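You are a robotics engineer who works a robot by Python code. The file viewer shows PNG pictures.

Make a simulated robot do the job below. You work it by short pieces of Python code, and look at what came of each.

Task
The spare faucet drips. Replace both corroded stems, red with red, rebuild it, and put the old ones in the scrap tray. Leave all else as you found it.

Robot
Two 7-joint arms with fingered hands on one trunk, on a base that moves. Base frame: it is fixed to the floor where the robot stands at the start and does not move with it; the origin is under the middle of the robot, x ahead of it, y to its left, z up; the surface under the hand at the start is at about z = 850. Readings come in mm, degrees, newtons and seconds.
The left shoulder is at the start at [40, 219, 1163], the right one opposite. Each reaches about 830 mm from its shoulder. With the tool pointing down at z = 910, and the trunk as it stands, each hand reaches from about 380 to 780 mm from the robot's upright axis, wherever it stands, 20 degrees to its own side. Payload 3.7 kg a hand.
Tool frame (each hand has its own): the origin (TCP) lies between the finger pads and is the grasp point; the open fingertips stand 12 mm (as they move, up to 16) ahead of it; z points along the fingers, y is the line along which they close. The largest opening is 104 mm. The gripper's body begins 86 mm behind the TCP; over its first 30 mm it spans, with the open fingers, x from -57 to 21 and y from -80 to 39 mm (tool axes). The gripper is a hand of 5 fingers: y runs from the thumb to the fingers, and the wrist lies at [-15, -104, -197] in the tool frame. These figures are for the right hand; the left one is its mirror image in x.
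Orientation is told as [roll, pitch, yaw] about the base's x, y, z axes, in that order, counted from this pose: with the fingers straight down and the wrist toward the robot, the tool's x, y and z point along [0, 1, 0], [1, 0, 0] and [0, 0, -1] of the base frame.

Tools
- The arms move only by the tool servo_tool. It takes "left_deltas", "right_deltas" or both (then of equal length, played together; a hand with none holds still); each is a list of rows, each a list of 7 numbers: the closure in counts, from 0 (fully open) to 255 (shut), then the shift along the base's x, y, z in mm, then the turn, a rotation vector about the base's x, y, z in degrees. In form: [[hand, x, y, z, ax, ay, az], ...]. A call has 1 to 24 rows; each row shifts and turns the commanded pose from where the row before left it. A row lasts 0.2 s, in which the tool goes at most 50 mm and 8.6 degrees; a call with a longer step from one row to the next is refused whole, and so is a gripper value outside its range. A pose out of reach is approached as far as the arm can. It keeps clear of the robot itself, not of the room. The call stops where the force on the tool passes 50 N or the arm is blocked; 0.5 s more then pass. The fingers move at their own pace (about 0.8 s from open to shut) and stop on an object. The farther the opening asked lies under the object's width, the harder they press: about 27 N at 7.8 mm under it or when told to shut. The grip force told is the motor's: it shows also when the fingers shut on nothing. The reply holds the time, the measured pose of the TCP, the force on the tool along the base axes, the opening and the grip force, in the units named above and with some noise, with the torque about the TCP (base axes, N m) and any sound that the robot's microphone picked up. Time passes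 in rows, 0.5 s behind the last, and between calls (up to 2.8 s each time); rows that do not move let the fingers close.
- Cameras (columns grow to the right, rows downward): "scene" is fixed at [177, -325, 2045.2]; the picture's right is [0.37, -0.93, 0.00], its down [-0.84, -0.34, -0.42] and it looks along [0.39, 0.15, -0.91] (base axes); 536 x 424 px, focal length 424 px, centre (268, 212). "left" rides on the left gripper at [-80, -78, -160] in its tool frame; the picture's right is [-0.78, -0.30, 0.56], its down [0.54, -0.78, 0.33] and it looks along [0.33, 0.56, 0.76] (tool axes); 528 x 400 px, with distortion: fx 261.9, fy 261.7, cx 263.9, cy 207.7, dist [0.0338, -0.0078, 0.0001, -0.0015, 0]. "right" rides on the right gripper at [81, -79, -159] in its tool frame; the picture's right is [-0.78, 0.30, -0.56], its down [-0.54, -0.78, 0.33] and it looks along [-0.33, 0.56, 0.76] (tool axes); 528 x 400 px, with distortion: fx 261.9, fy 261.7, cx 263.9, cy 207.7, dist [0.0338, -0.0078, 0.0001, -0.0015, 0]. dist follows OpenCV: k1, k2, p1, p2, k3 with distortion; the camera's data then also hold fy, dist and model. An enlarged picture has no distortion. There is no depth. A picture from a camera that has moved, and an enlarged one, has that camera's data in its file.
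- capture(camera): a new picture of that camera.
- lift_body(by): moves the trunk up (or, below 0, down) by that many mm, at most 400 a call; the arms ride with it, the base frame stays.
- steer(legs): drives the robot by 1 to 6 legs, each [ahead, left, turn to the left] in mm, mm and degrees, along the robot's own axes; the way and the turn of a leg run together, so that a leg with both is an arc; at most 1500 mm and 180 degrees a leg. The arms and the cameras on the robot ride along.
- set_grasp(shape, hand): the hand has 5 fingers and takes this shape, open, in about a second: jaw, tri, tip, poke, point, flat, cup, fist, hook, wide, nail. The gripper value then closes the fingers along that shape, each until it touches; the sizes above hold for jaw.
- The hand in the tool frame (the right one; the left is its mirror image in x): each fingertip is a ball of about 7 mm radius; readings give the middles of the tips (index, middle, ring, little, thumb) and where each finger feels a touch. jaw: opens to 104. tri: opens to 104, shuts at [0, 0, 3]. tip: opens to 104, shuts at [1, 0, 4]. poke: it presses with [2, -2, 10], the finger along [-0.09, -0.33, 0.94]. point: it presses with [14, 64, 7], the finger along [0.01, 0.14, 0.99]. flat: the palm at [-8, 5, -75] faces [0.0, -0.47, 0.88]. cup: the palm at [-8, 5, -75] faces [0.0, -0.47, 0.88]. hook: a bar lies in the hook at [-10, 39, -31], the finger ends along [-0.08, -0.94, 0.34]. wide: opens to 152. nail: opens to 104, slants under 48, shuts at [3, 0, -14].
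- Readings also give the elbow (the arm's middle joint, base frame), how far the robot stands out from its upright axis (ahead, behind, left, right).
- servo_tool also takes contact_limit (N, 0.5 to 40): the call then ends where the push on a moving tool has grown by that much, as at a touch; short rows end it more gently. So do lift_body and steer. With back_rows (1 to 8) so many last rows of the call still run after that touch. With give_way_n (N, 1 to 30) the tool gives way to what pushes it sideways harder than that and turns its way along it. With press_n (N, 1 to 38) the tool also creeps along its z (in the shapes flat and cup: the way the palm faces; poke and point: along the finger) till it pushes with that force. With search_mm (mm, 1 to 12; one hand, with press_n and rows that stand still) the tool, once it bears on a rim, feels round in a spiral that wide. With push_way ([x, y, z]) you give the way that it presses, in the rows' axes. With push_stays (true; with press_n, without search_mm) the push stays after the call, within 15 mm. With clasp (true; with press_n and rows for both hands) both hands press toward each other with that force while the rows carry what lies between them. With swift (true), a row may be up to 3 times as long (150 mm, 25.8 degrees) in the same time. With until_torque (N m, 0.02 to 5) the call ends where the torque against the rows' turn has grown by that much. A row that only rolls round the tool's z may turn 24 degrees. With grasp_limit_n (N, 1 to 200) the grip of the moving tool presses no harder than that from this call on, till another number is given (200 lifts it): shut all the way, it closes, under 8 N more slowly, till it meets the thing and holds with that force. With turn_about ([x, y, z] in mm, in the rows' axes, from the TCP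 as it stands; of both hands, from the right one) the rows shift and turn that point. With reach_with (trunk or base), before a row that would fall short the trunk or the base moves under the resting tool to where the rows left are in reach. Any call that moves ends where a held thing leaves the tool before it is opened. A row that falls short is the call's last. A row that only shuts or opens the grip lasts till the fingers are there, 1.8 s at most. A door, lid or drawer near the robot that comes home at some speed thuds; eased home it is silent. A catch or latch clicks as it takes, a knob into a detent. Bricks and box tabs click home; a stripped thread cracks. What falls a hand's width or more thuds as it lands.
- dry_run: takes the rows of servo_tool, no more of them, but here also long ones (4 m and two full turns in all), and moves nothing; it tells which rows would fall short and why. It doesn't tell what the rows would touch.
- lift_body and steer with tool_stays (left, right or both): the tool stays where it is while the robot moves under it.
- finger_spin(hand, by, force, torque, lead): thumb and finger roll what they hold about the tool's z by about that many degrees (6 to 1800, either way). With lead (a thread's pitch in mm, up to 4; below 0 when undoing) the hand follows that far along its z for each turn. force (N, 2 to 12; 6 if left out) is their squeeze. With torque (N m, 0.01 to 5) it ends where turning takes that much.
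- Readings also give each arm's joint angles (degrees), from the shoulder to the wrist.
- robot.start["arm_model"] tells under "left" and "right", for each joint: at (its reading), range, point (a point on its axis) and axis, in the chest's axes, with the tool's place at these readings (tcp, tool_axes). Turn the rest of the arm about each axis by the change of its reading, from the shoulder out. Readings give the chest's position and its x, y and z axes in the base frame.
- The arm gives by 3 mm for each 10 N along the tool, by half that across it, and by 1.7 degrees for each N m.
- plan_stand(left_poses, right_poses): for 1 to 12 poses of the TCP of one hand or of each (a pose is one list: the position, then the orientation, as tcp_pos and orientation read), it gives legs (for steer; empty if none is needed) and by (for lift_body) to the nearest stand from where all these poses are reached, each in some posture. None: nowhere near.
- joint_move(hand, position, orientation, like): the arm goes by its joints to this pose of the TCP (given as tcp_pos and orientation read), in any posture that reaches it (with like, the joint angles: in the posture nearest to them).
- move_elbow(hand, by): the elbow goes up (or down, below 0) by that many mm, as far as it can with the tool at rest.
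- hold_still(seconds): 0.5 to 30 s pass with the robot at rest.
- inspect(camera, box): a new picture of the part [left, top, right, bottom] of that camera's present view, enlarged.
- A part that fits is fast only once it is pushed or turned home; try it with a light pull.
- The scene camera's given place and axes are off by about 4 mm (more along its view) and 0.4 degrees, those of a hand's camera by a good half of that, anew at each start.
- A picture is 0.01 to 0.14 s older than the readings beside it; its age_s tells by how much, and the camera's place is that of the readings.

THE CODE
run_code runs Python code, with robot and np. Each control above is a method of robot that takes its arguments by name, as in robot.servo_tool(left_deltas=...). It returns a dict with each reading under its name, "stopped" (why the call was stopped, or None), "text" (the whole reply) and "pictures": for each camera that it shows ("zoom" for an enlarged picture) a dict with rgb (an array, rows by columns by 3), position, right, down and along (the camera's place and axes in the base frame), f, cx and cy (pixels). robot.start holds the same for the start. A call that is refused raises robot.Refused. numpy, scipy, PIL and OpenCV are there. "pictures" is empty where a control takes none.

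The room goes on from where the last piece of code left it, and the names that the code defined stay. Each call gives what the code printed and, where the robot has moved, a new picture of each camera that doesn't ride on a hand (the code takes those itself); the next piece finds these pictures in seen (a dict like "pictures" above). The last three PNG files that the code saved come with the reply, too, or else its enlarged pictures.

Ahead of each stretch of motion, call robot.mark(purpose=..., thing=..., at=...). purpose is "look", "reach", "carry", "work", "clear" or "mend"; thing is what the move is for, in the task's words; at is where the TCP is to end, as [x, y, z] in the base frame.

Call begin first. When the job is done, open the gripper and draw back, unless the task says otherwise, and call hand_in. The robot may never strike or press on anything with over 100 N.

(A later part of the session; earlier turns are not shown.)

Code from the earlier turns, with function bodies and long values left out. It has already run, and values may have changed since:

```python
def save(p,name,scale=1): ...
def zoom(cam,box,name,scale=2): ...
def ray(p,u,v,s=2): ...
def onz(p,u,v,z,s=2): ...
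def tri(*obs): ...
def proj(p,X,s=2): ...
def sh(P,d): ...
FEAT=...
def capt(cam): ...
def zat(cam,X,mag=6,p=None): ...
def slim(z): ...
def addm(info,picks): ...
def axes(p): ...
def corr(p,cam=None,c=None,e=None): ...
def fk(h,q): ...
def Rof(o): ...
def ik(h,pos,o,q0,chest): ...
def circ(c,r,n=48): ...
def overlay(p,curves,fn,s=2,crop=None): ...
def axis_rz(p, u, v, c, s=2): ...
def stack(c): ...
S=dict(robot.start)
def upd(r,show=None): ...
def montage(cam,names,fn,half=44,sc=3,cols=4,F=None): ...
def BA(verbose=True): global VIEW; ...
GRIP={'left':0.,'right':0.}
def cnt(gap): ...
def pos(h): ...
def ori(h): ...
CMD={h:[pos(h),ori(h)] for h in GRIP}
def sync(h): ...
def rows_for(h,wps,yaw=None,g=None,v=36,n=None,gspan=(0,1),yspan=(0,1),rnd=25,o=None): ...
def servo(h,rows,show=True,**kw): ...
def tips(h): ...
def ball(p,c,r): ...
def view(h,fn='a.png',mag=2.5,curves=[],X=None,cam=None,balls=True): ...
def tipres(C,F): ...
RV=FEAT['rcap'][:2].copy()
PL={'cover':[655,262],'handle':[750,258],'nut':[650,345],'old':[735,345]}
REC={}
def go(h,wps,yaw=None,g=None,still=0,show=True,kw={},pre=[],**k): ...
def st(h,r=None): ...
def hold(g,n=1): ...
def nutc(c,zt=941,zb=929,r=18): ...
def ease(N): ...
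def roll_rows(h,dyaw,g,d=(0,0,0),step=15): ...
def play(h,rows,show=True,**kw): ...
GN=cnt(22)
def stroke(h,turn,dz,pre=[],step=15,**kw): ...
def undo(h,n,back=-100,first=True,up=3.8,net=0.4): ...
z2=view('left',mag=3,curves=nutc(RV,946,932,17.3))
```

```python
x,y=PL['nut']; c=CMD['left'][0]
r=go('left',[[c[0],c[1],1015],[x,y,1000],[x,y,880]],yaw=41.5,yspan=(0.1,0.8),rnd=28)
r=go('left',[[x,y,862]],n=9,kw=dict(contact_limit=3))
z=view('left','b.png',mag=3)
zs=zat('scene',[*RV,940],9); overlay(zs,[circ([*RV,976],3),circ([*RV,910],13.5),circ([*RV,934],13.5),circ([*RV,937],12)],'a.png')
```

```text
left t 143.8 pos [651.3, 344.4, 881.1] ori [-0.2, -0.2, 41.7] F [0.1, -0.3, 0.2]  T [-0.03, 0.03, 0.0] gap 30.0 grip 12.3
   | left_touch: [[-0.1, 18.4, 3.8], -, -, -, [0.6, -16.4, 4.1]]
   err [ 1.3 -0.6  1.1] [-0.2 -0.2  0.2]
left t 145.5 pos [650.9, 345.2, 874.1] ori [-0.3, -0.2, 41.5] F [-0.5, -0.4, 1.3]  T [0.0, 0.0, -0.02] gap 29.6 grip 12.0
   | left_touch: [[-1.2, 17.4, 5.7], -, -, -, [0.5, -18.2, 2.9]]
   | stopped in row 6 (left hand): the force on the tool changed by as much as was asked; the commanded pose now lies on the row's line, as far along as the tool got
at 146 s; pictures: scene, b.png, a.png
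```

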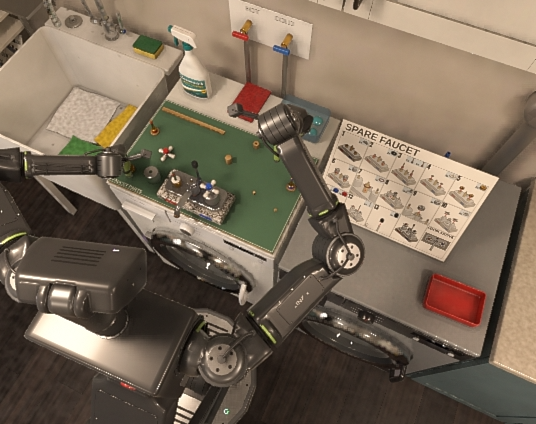

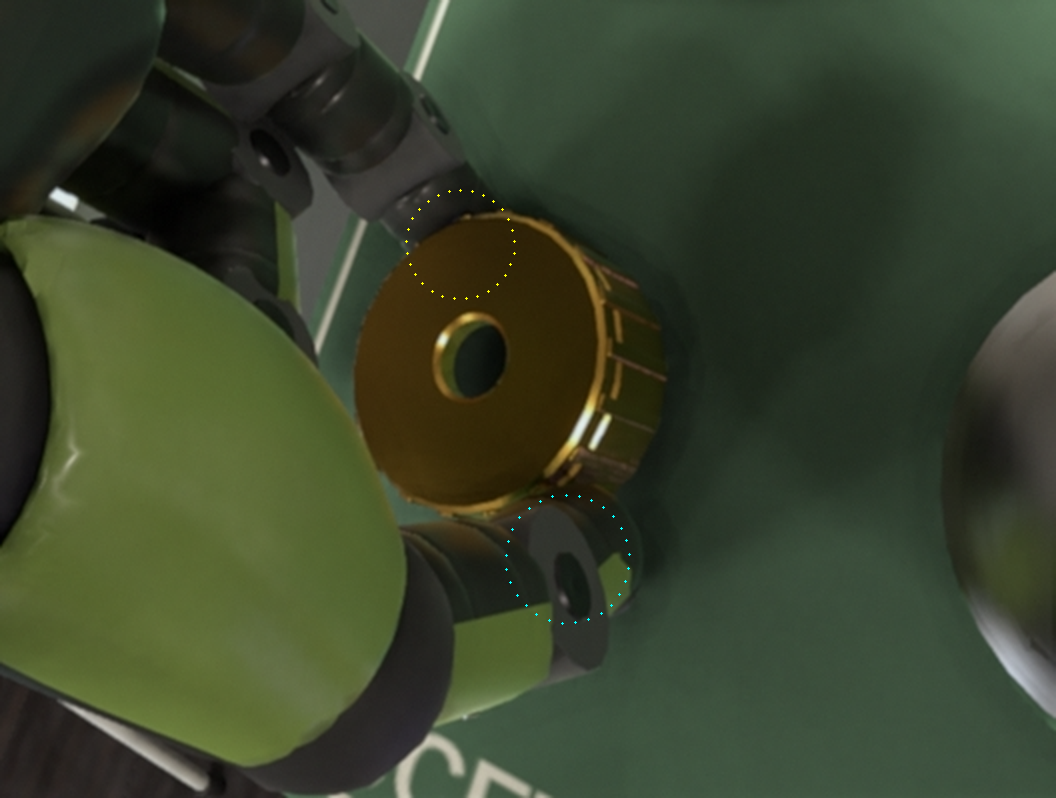

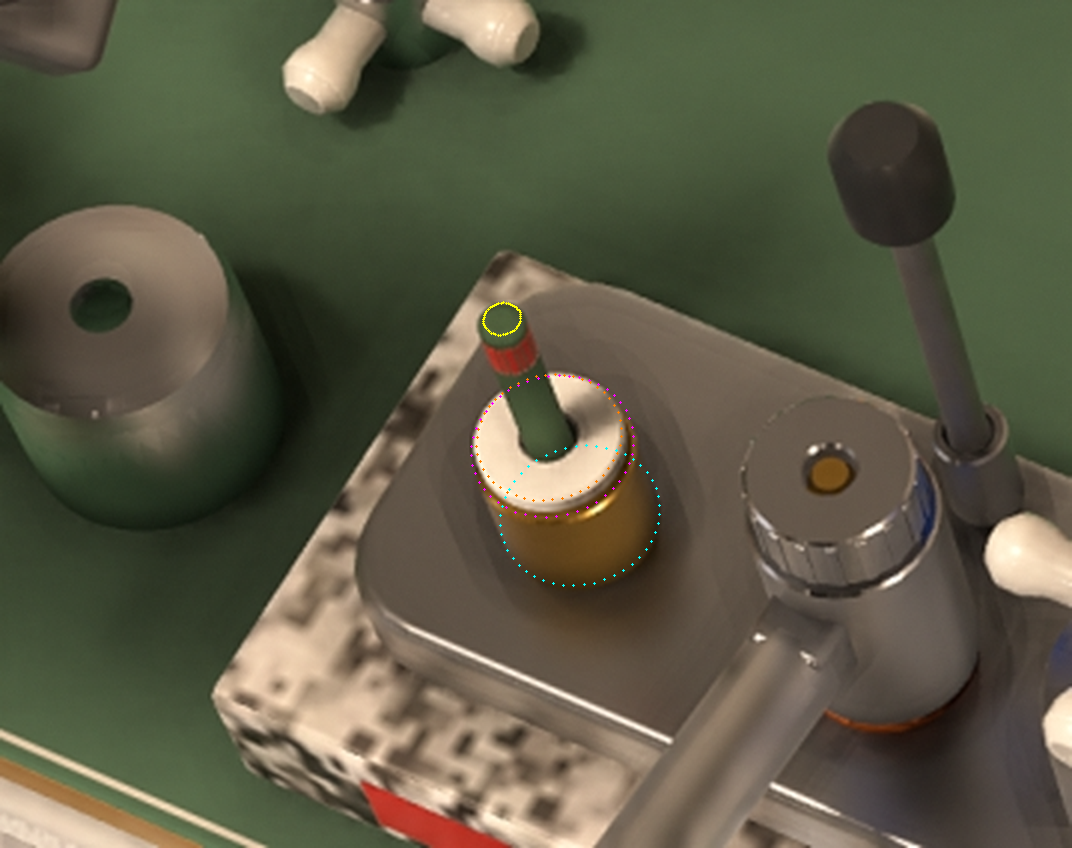

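```python
REC['L_nut_park']=dict(cmd=CMD['left'][0].copy(),meas=pos('left'),pic=z)
robot.mark(purpose='clear',thing='nut of the red valve',at=[650,345,920])
servo('left',[[cnt(44),0,0,0.5,0,0,0]]); CMD['left'][0]+=[0,0,.5]
robot.mark(purpose='reach',thing='corroded red stem',at=[646.3,160.2,962])
r=go('left',[[650,345,985],[646.3,200,1012],[646.3,160.4,1012],[646.3,160.4,985]],g=cnt(24),gspan=(0.3,0.9),rnd=40)
r=go('left',[[646.3,160.4,962]],n=4)
z=view('left',mag=4,curves=[circ([*RV,976],3),circ([*RV,910],13.5),circ([*RV,936.5],13)])
```

```text
left t 146.8 pos [651.1, 344.7, 874.2] ori [-0.2, -0.2, 41.5] F [0.1, -0.4, -0.4]  T [0.0, 0.0, 0.0] gap 44.6 grip 0.1
left t 149.9 pos [647.0, 162.3, 984.4] ori [-0.2, -0.2, 41.6] F [-0.3, -0.4, 0.6]  T [0.01, 0.01, 0.0] gap 22.9 grip 0.0
   err [ 0.7  1.9 -0.6] [-0.2 -0.2  0.1]
left t 151.0 pos [648.3, 159.4, 961.2] ori [-0.2, -0.2, 41.6] F [0.0, 0.3, 0.0]  T [0.0, -0.02, 0.0] gap 22.9 grip 0.0
   err [ 2.  -1.  -0.8] [-0.2 -0.2  0.1]
at 151 s; pictures: scene, a.png
```

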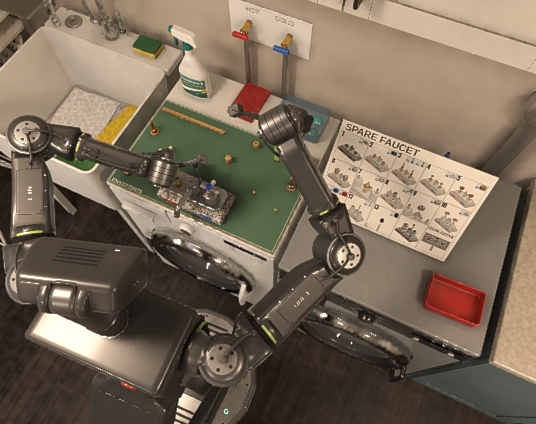

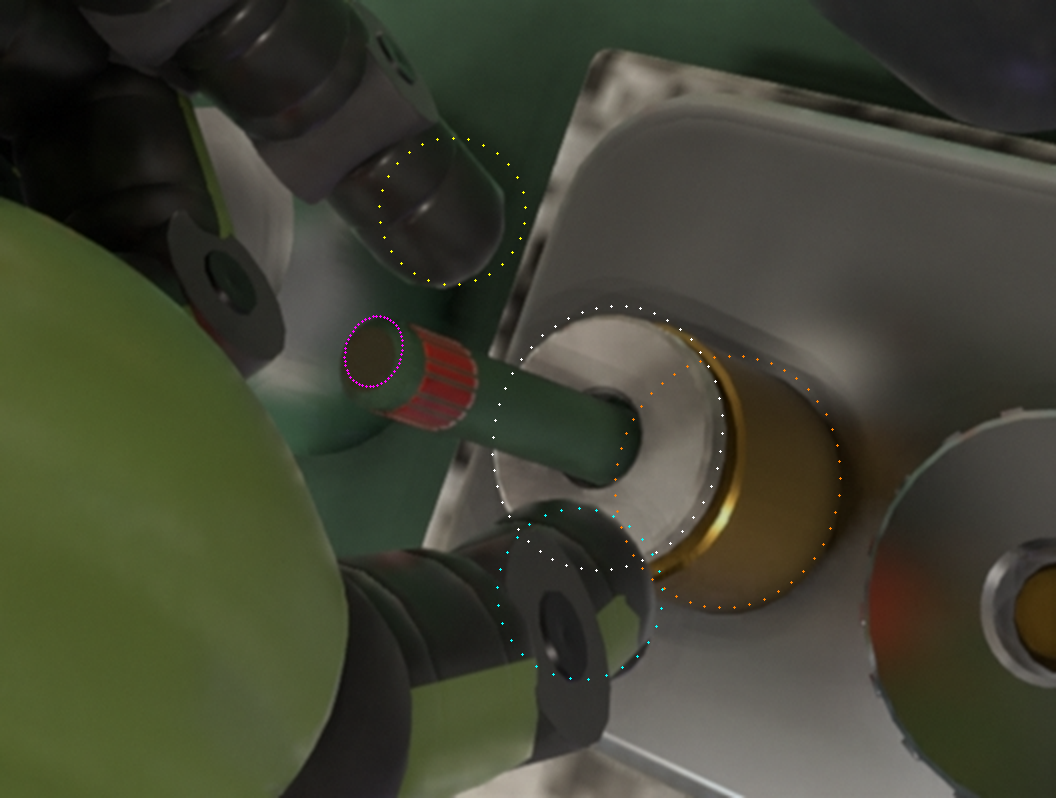

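```python
r=play('left',[[cnt(17),-1.1,1.3,0,0,0,0]])
r=play('left',hold(255,2),grasp_limit_n=10)
z=view('left',mag=4,curves=[circ([*RV,976],3),circ([*RV,910],13.5),circ([*RV,936.5],13)])
```

```text
left t 151.7 pos [647.5, 162.2, 960.6] ori [-0.2, -0.3, 41.5] F [0.0, 0.5, 1.0]  T [-0.03, -0.01, 0.01] gap 20.4 grip 6.4
left t 153.0 pos [647.2, 162.5, 960.6] ori [-0.2, -0.2, 41.5] F [0.2, -0.6, 0.6] ('mean', [-0.09, 0.03, 0.11]) T [0.01, -0.01, -0.03] gap 8.5 grip 10.2
   | left_touch: [[-2.1, 4.1, 2.3], -, -, -, [-1.9, -5.1, 2.2]]
at 153 s; pictures: scene, a.png
```

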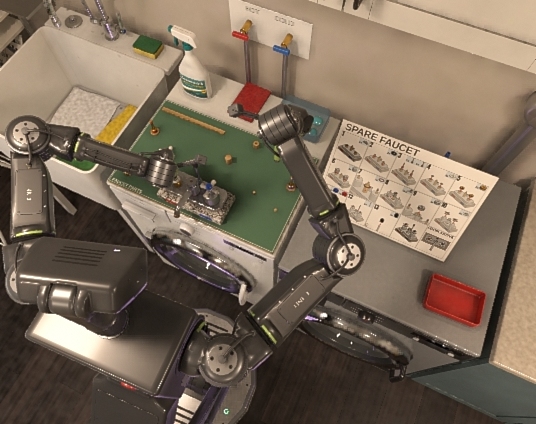

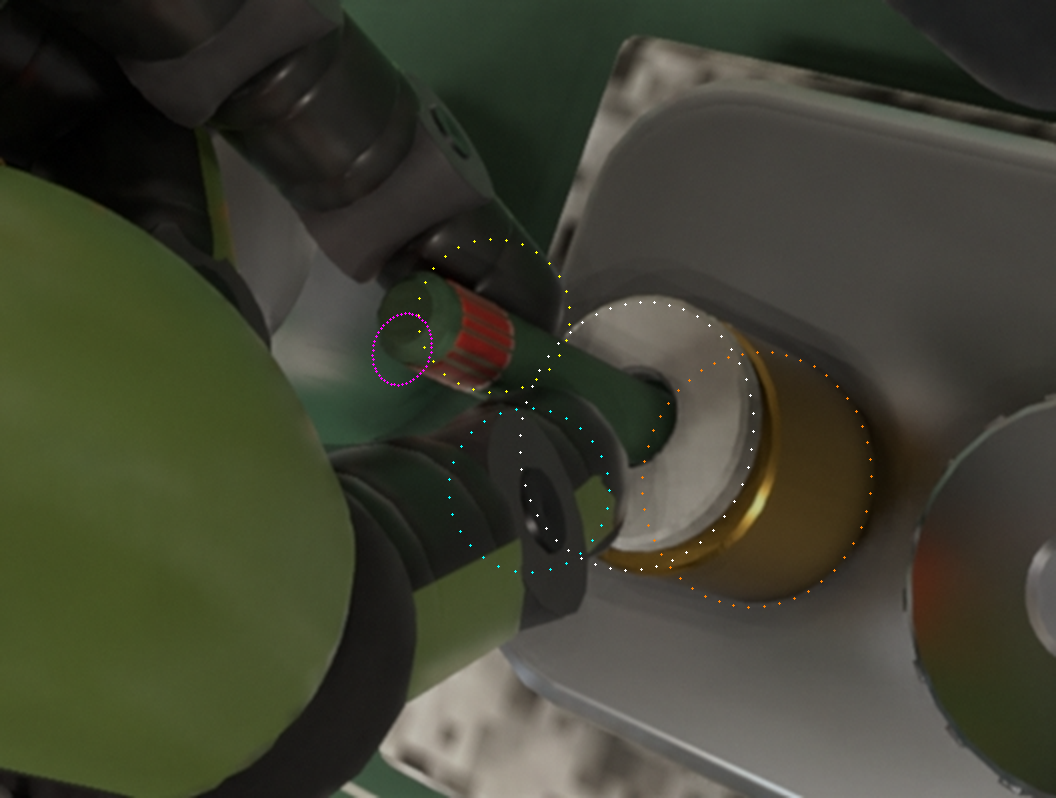

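```python
print(S['left_fingertips'])
REC['L_stem_on']=dict(cmd=CMD['left'][0].copy(),meas=pos('left'),pic=z)
robot.mark(purpose='carry',thing='corroded red stem with its washer',at=[*PL['old'],910])
r=go('left',[CMD['left'][0]+[-0.6,-1.0,32]],n=8,kw=dict(contact_limit=8))
z=view('left',mag=3,X=pos('left')-[0,0,25],curves=[circ([*RV,910],13.5),circ([*RV,932],13.5),circ([*RV,932],10.5)])
zs=zat('scene',[*RV,950],9); overlay(zs,[circ([*RV,910],13.5)],'b.png')
```

```text
[[-1.2, 6.9, 2.8], [9.2, -2.8, -54.3], [25.5, -7.3, -63.0], [35.5, -8.3, -67.9], [0.8, -9.9, 1.8]]
left t 155.0 pos [645.3, 161.3, 991.6] ori [-0.2, -0.2, 41.6] F [0.0, 0.7, 0.1]  T [-0.02, -0.01, -0.01] gap 8.4 grip 9.7
   | left_touch: [[-1.7, 2.5, 3.0], -, -, -, [-2.8, -5.4, 2.0]]
   err [ 0.7  0.6 -2.4] [-0.2 -0.2  0.1]
at 155 s; pictures: scene, a.png, b.png
```

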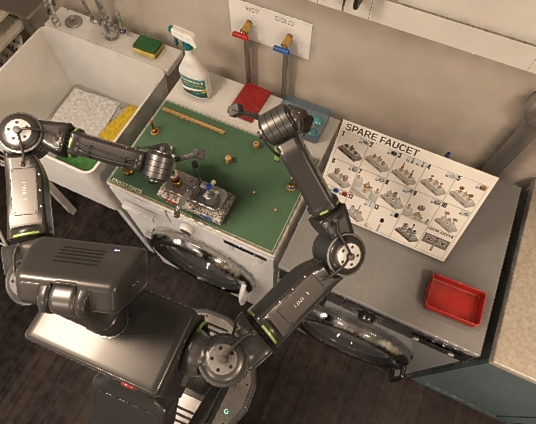

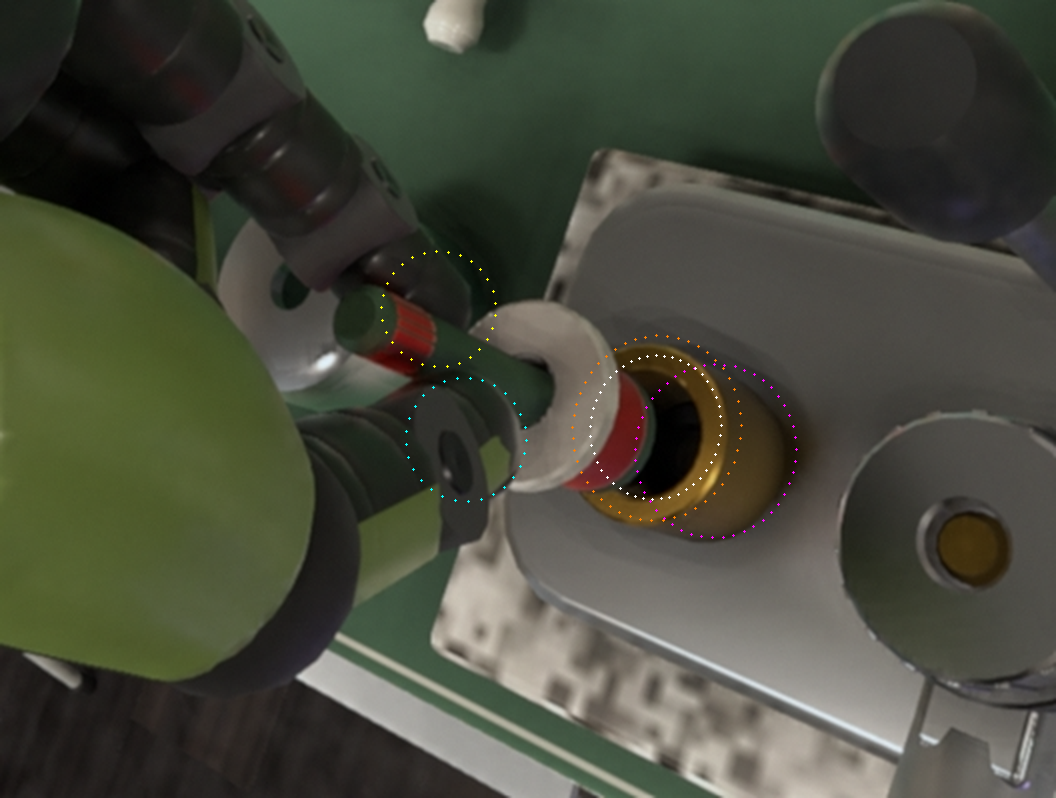

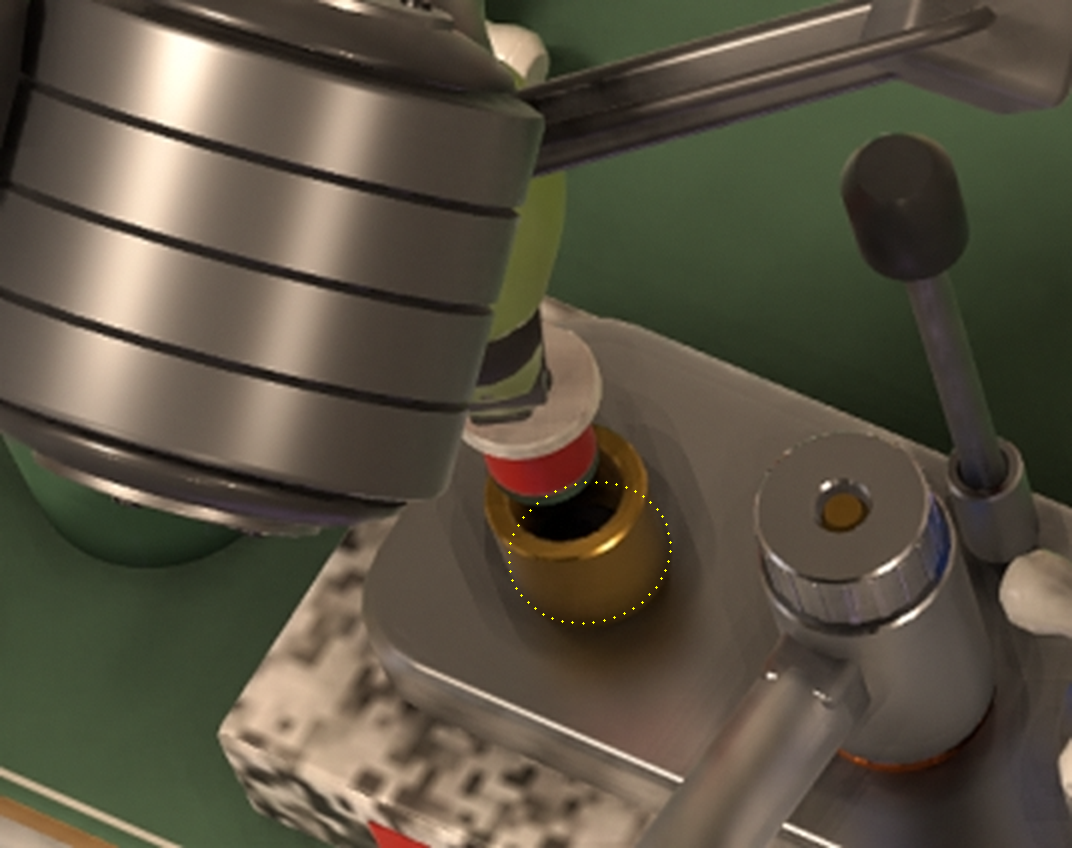

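```python
REC['L_stem_out']=dict(cmd=CMD['left'][0].copy(),meas=pos('left'),pic=z)
x,y=PL['old']; c=CMD['left'][0]
r=go('left',[c+[3,8,8],[x,y,995],[x,y,920]],rnd=45,v=32)
r=go('left',[[x,y,900]],n=10,kw=dict(contact_limit=2.5))
z=view('left',mag=3,X=pos('left')-[0,0,20])
```

```text
left t 157.9 pos [736.7, 347.1, 919.1] ori [-0.3, -0.2, 41.6] F [0.8, 0.3, 0.3]  T [-0.01, 0.0, 0.01] gap 8.4 grip 10.8
   | left_touch: [[-2.6, 3.6, 3.8], -, -, -, [-2.3, -4.6, 2.8]]
   err [ 1.7  2.1 -0.9] [-0.3 -0.2  0.1]
left t 160.0 pos [735.4, 344.7, 907.9] ori [-0.2, -0.2, 41.5] F [-0.1, -0.3, 0.4]  T [-0.01, 0.03, 0.01] gap 8.6 grip 9.9
   | left_touch: [[-2.5, 2.8, 2.7], -, -, -, [-2.5, -4.7, 1.9]]
   | stopped in row 8 (left hand): the force on the tool changed by as much as was asked; the commanded pose now lies on the row's line, as far along as the tool got
at 160 s; pictures: scene, a.png
```

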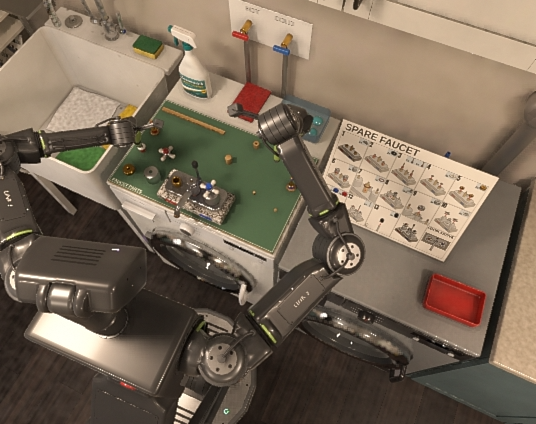

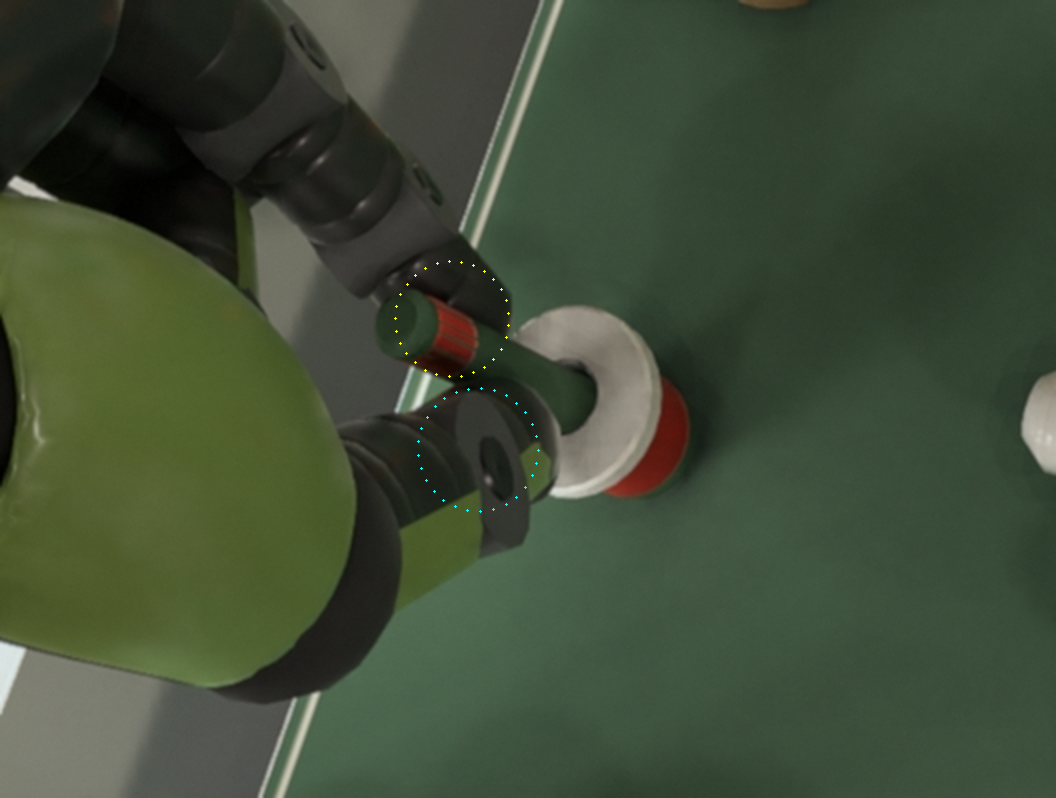

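```python
REC['L_old_park']=dict(cmd=CMD['left'][0].copy(),meas=pos('left'),pic=z)
robot.mark(purpose='clear',thing='corroded red stem',at=[735,345,950])
r=play('left',hold(cnt(26)))
z=view('left',mag=3,X=pos('left')-[0,0,20])
MI=montage('left',['rstem','bigpeg','cFL','snut'],'b.png',half=88,sc=2,cols=3)
zs=zat('scene',[*RV,930],12); overlay(zs,[circ([*RV,910],13.5),circ([*RV,932],13.5),circ([*RV,932],10.)],'c.png')
```

```text
left t 161.3 pos [735.4, 345.1, 907.6] ori [-0.2, -0.2, 41.6] F [0.7, -0.2, 0.0] ('mean', [-0.05, -0.01, 0.56]) T [0.01, 0.0, 0.03] gap 26.6 grip 0.0
at 161 s; pictures: scene, a.png, b.png, c.png
```

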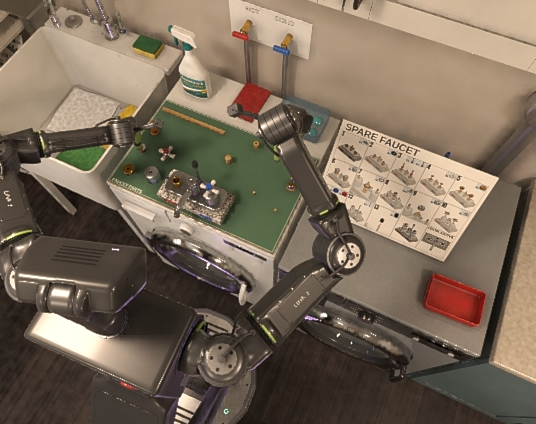

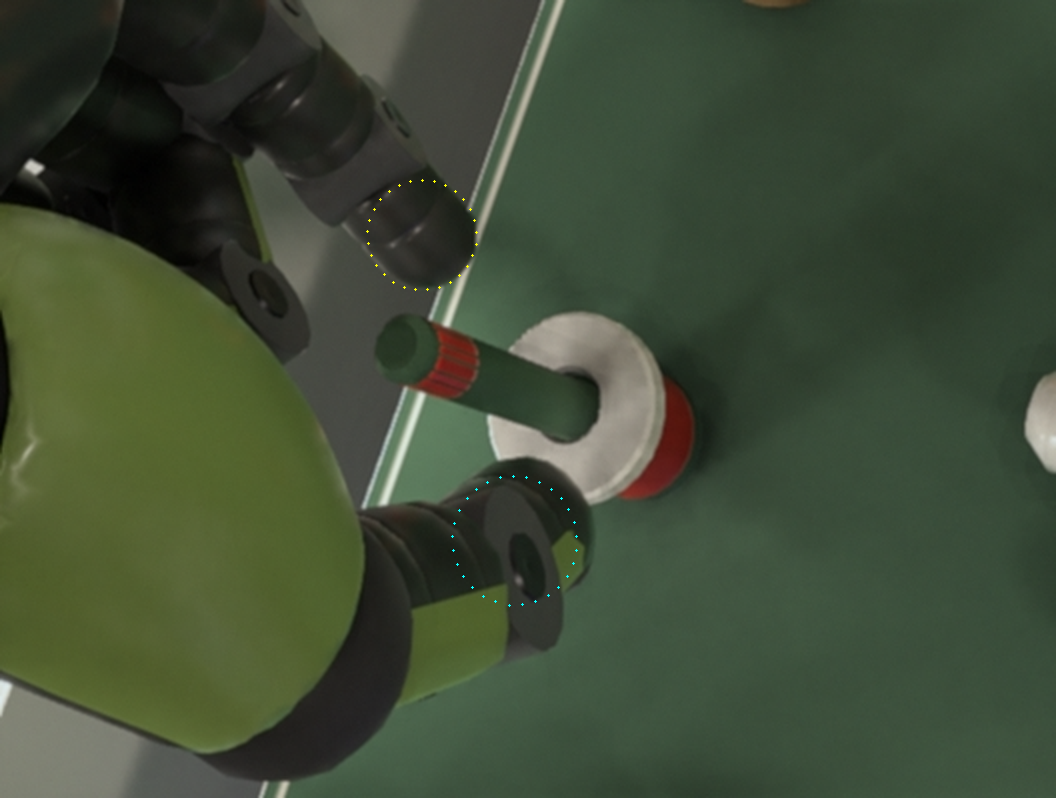

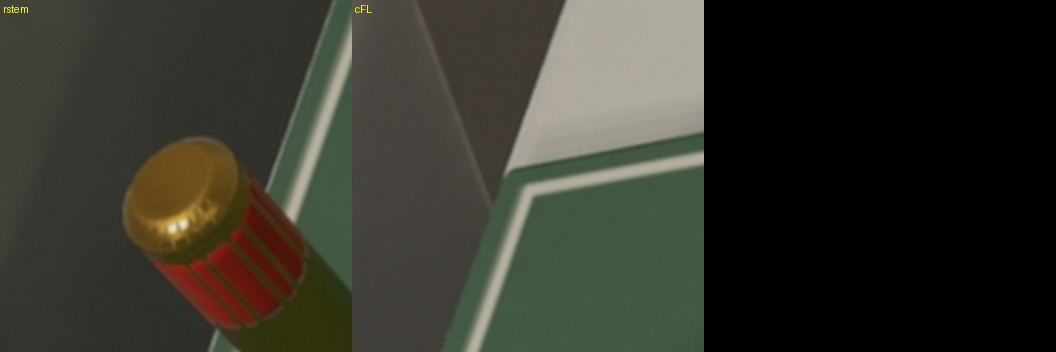

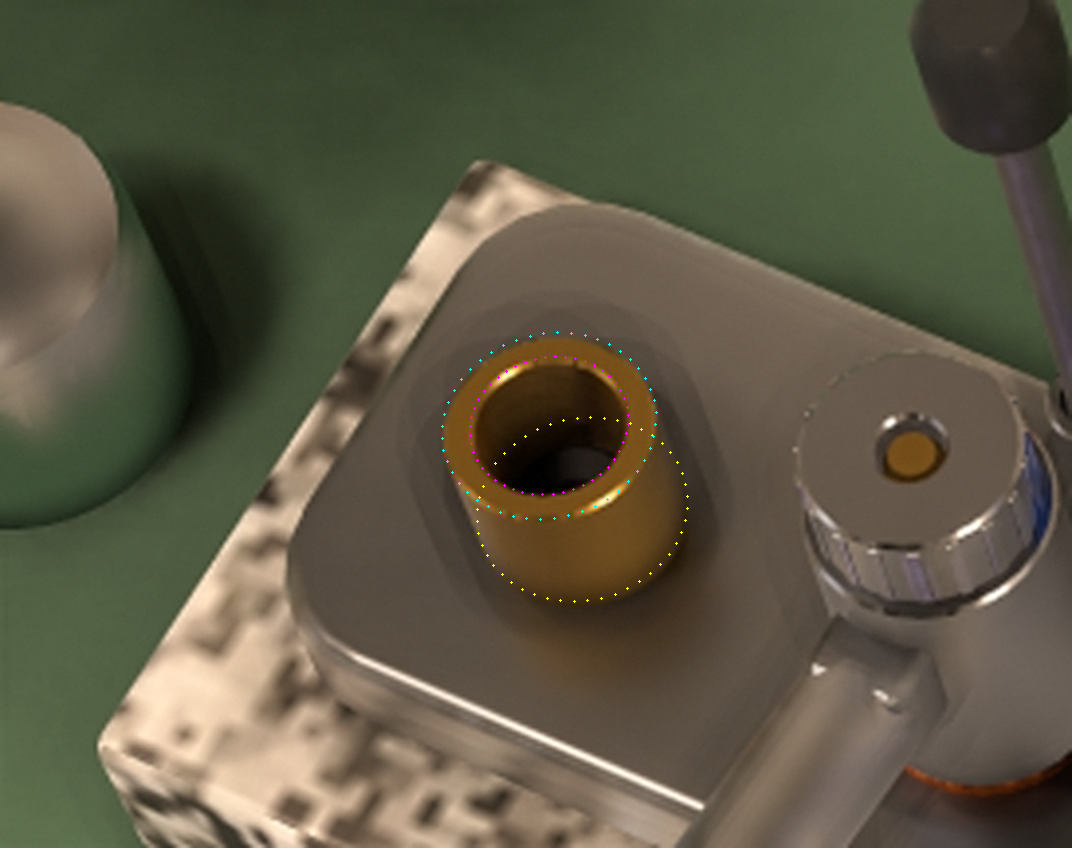

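```python
def intool(h,X,p=None,o=None):
    return Rof(ori(h) if o is None else o).T@(np.array(X)-(pos(h) if p is None else p))
def pix(p,u,v,z): return onz(corr(p),u,v,z)
pp=REC['L_old_park']
print('held top',intool('left',pix(pp['pic'],397,326,924.4),pp['meas']),'held washer',intool('left',pix(pp['pic'],566,394,885),pp['meas']))
print('free top',pix(z,395,348,924.4),pix(z,567,403,885))
OLDR=(pix(z,395,348,924.4)[:2]+pix(z,567,403,885)[:2])/2
print(FEAT['rstem'],pix(MI['rstem'][0],2*(MI['rstem'][1]+172/2),2*(MI['rstem'][2]+180/2),924.4))
NR=FEAT['rstem'][:2].copy()
robot.mark(purpose='reach',thing='new red stem',at=[*NR,908])
r=go('left',[[735,345,958],[NR[0]-.5,NR[1]-1,958],[NR[0]-.5,NR[1]-1,935]],rnd=20,v=28)
z=view('left',mag=4,curves=[circ([*NR,924.4],3),circ([*NR,883],9.3)])
```

```text
held top [ -4.   -0.4 -16.5] held washer [-3.2 -0.4 22.9]
free top [735.3 341.1 924.4] [736.2 341.8 885. ]
[816.7 341.7 922.4] [815.2 340.4 924.4]
left t 163.1 pos [817.0, 339.5, 934.7] ori [-0.2, -0.2, 41.5] F [0.6, 0.7, -0.5]  T [0.01, -0.02, 0.02] gap 26.9 grip 0.0
   err [ 0.8 -1.2 -0.3] [-0.2 -0.2 -0. ]
at 163 s; pictures: scene, a.png
```

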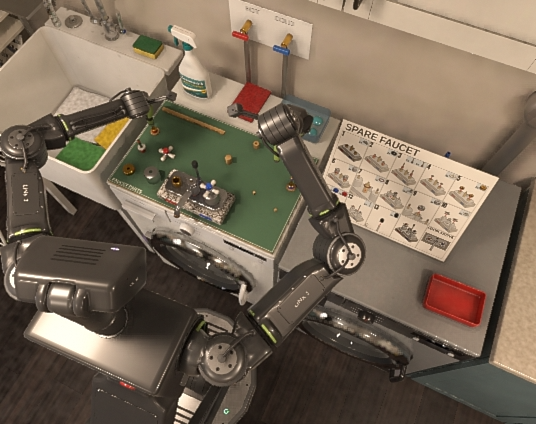

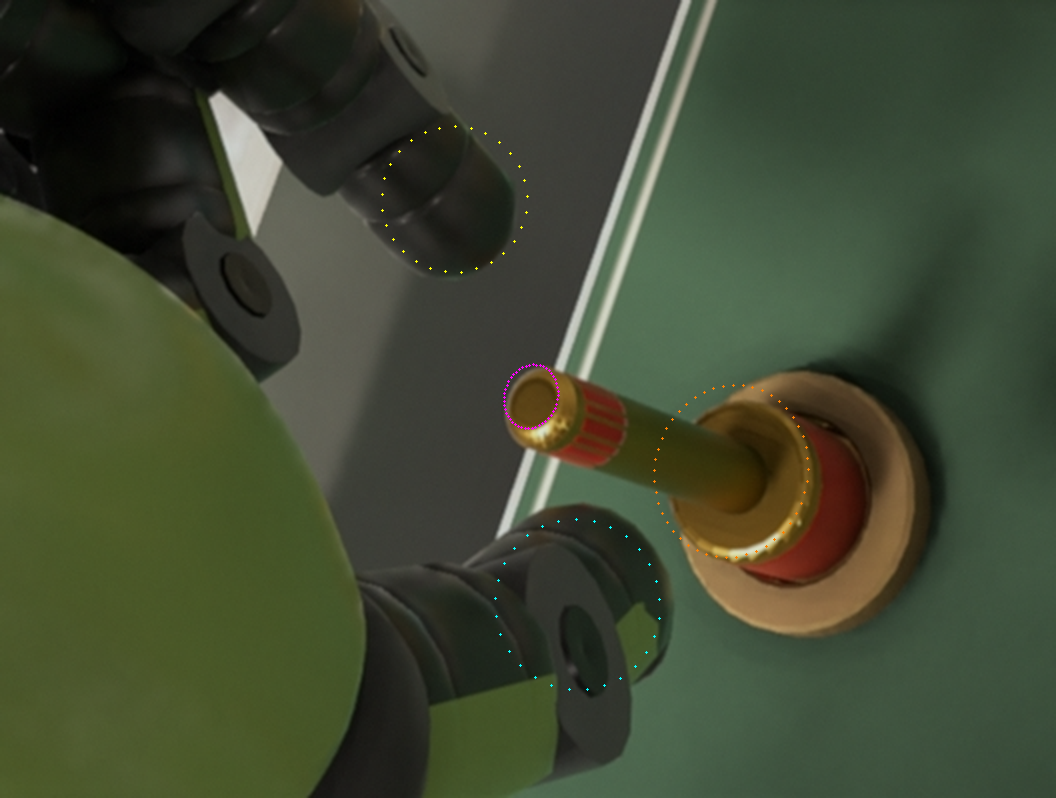

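```python
IDEAL={'left':np.array([-1.3,-0.4])}
def corr_xy(h,X,ideal=None):
    t=intool(h,X); ideal=IDEAL[h] if ideal is None else np.array(ideal)
    d=Rof(ori(h))@np.r_[t[:2]-ideal,0]; print('   in tool',t,'move',d); return np.r_[d[:2],0]
X=pix(z,533,403,924.4); print(X); d=corr_xy('left',X)
c=CMD['left'][0]+d; c[2]=908
r=go('left',[c],n=4,g=cnt(20))
z=view('left',mag=4,curves=[circ(X,3)])
```

```text
[816.1 341.3 924.4]
   in tool [ 1.9  0.5 10.3] move [-1.5  3.  -0. ]
left t 164.4 pos [816.0, 344.7, 909.5] ori [-0.1, -0.2, 41.5] F [-0.7, 0.7, 0.1]  T [-0.02, 0.02, 0.01] gap 19.8 grip 0.0
   err [1.3 1.  1.5] [-0.1 -0.2 -0. ]
at 164 s; pictures: scene, a.png
```

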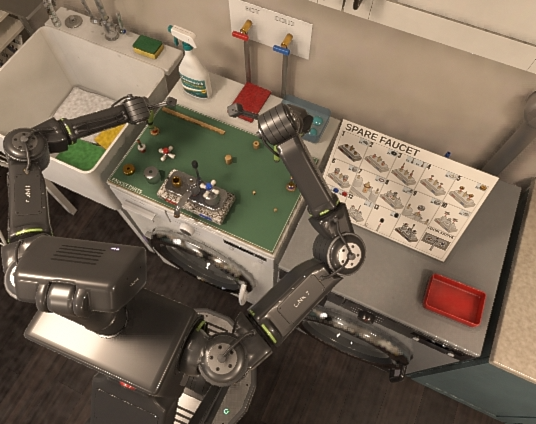

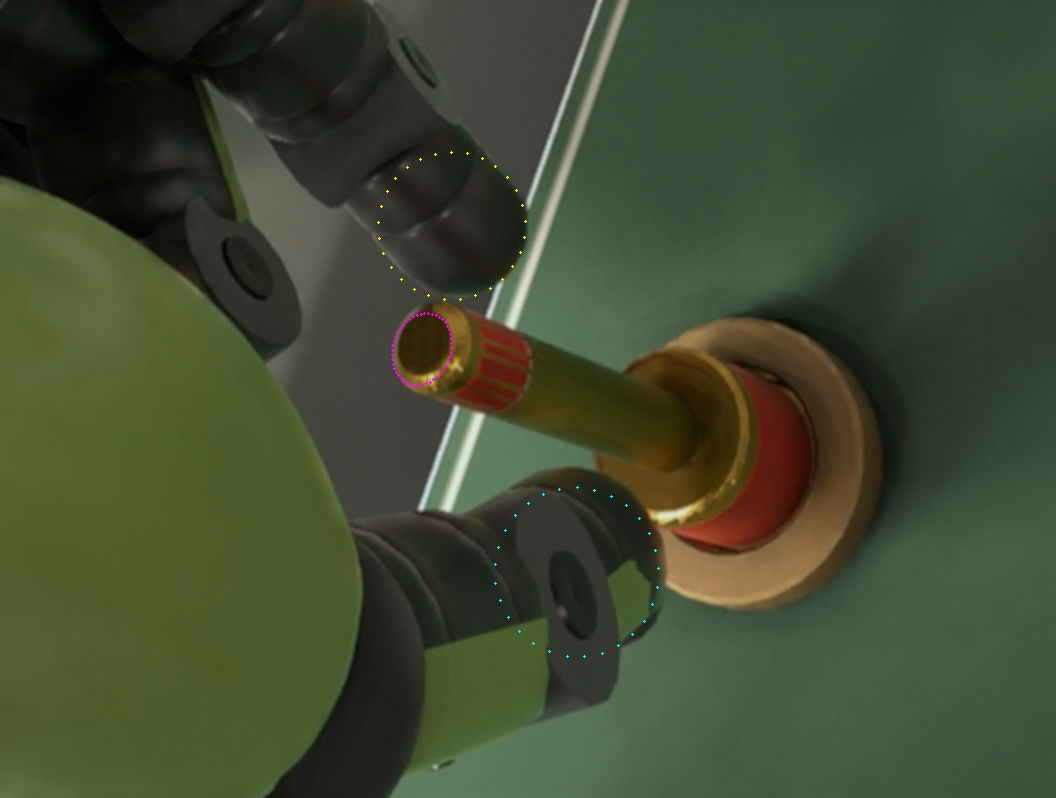

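```python
X=pix(z,424,345,924.4); print(X); d=corr_xy('left',X)
r=play('left',[[cnt(15),*(0.5*d[:2]),0,0,0,0]],show=False); st('left')
r=play('left',hold(255,2),grasp_limit_n=12)
z=view('left',mag=4,curves=[circ(X,3)])
```

```text
[816.5 341.2 924.4]
   in tool [ -3.   -1.9 -14.9] move [ 0.  -2.3 -0. ]
left t 165.1 pos [815.6, 344.2, 908.0] ori [-0.2, -0.3, 41.6] F [0.1, -0.3, 0.2] ('mean', [-0.05, -0.01, 0.56]) T [-0.03, 0.0, 0.0] gap 15.8 grip 0.1
left t 166.6 pos [815.6, 344.1, 907.9] ori [-0.1, -0.1, 41.5] F [0.4, -0.1, 0.2] ('mean', [-0.07, -0.12, 0.31]) T [0.02, -0.02, 0.03] gap 3.0 grip 5.2
   | left_touch: [[-2.2, 3.6, 3.8], -, -, -, [-3.0, -3.5, 3.4]]
at 167 s; pictures: scene, a.png
```

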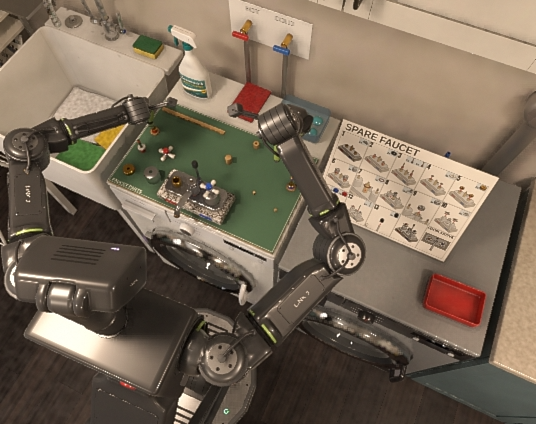

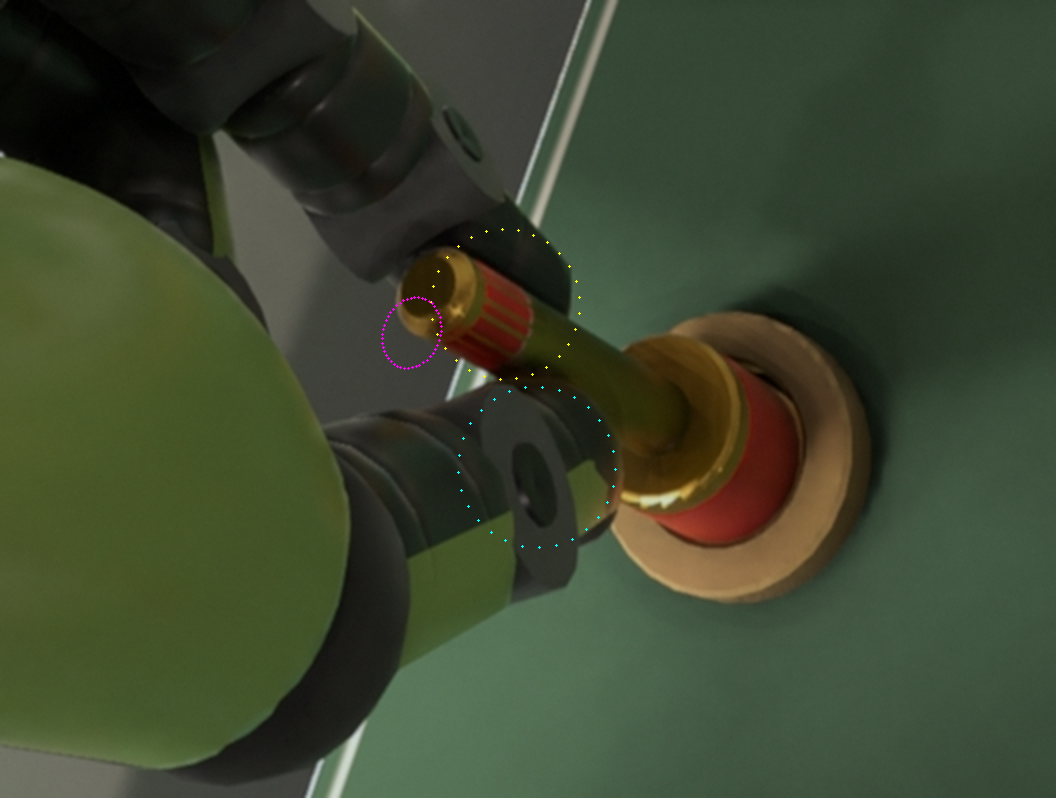

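```python
robot.mark(purpose='mend',thing='new red stem (centre the pinch)',at=[816.2,340.4,908])
IDEAL['left']=np.array([0.5,0.7])
r=play('left',[[cnt(18),0,0,0,0,0,0],[cnt(18),0.2,-1.5,0,0,0,0],[cnt(18),0.1,-1.4,0,0,0,0]])
z=view('left',mag=4,curves=[circ(X,3)]); corr_xy('left',X)
```

```text
left t 168.3 pos [815.3, 340.4, 908.9] ori [-0.2, -0.2, 41.6] F [-1.1, -0.1, 0.1]  T [0.02, 0.03, 0.0] gap 18.7 grip 0.1
   in tool [ -0.3   1.5 -15.5] move [ 1.1 -0.1  0. ]
at 168 s; pictures: scene, a.png
```

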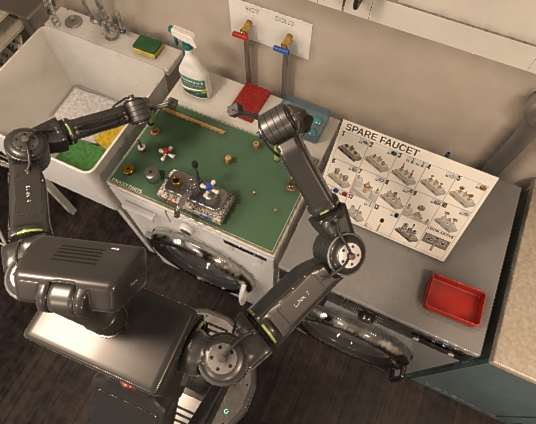

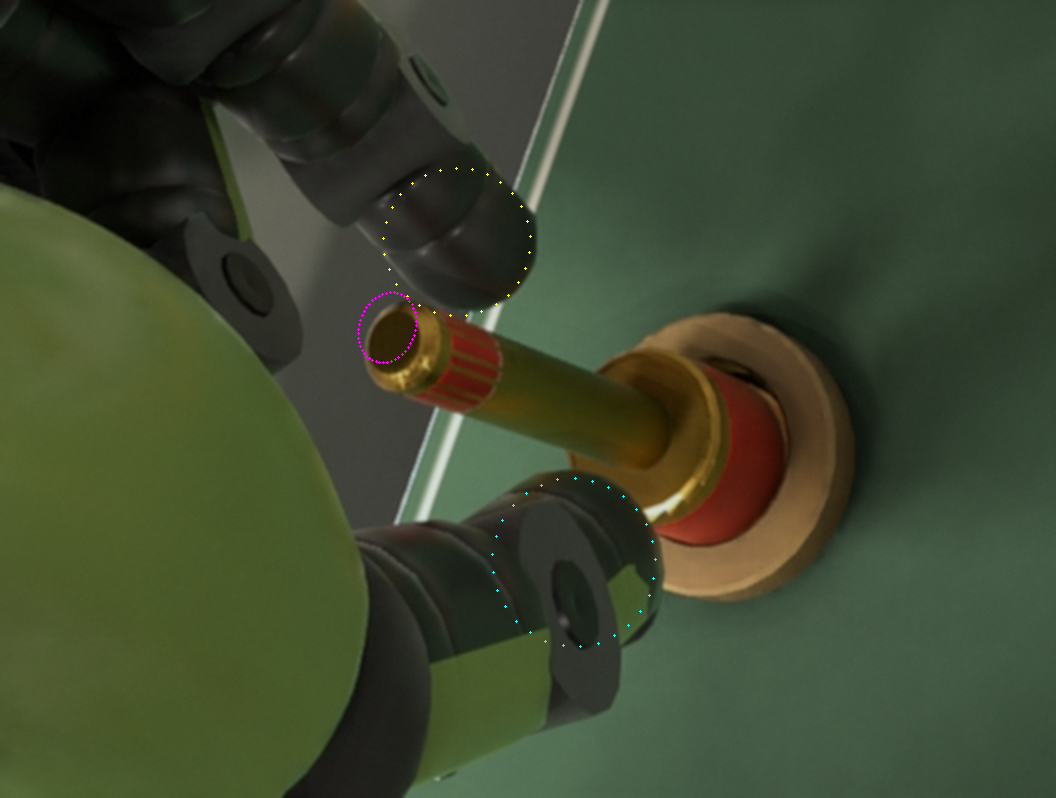

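```python
r=play('left',[[cnt(14),0.5,-0.5,0,0,0,0]]+hold(255,2),grasp_limit_n=12)
z=view('left',mag=4,curves=[circ(X,3)]); print(S['left_fingertips'])
```

```text
left t 169.9 pos [816.9, 339.2, 908.4] ori [-0.2, -0.2, 41.6] F [0.7, 0.1, 0.6] ('mean', [0.42, 0.26, 0.32]) T [-0.01, -0.01, 0.01] gap 1.4 grip 6.1
   | left_touch: [[-0.1, 2.8, 3.9], -, -, -, [0.5, -3.5, 3.1]]
[[-2.5, 6.8, 4.7], [10.0, -3.9, -48.6], [24.8, -7.1, -57.9], [37.5, -8.0, -63.9], [0.3, -9.0, 2.9]]
at 170 s; pictures: scene, a.png
```

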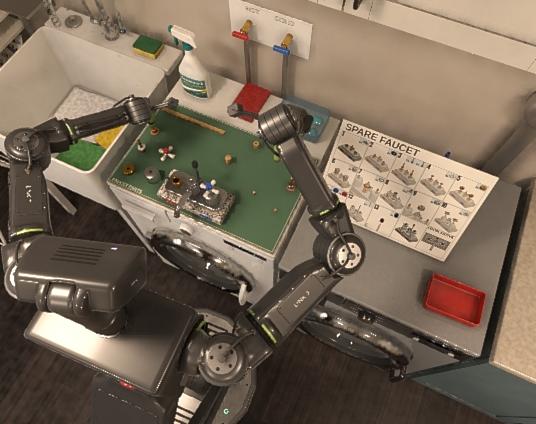

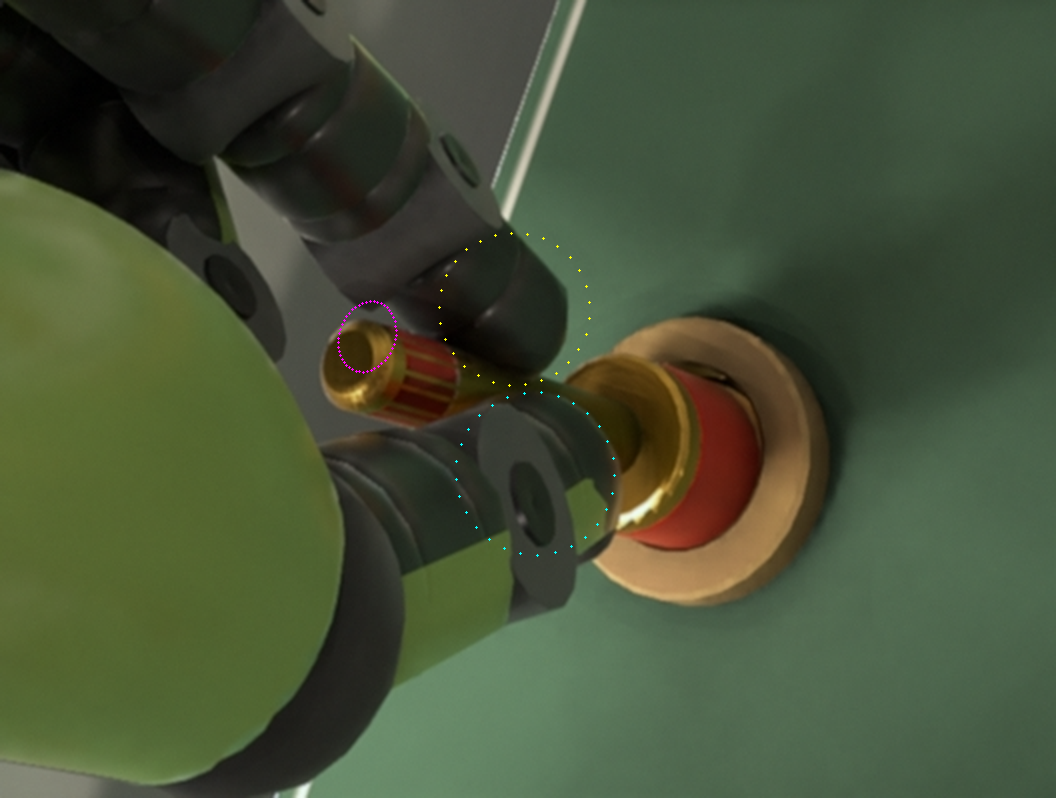

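```python
robot.mark(purpose='mend',thing='new red stem (three-finger grip)',at=[816.2,340.4,908])
r=play('left',hold(cnt(20)),show=False)
r=upd(robot.set_grasp(shape='tri',hand='left'),'left'); GRIP['left']=0.; print(S['left_fingertips'])
r=play('left',hold(cnt(22)),grasp_limit_n=10); print(S['left_fingertips'])
z=view('left',mag=4,curves=[circ(X,3)]); T=tips('left'); overlay(z,[ball(z,T[0],7),ball(z,T[4],7),circ(X,3),ball(z,T[1],7)],'a.png'); corr_xy('left',X)
```

```text
left t 172.0 pos [816.8, 339.1, 908.6] ori [-0.2, -0.2, 41.4] F [0.0, 1.2, 0.2]  T [0.01, -0.04, -0.03] gap 97.8 grip 0.0
[[-7.7, 58.1, 2.9], [9.0, 55.9, 5.2], [25.2, -6.9, -55.5], [35.4, -7.8, -61.9], [-0.2, -58.4, 2.0]]
left t 173.9 pos [816.8, 339.1, 908.7] ori [-0.2, -0.2, 41.4] F [0.5, 0.1, -0.1] ('mean', [-0.02, -0.17, -0.18]) T [-0.01, -0.01, 0.0] gap 21.2 grip 0.0
[[-9.3, 18.6, 4.0], [8.9, 18.7, 3.0], [24.9, -7.0, -55.0], [37.6, -8.9, -62.3], [-0.2, -19.3, 2.9]]
   in tool [  1.7   1.2 -15.7] move [-0.4  1.2 -0. ]
at 174 s; pictures: scene, a.png
```

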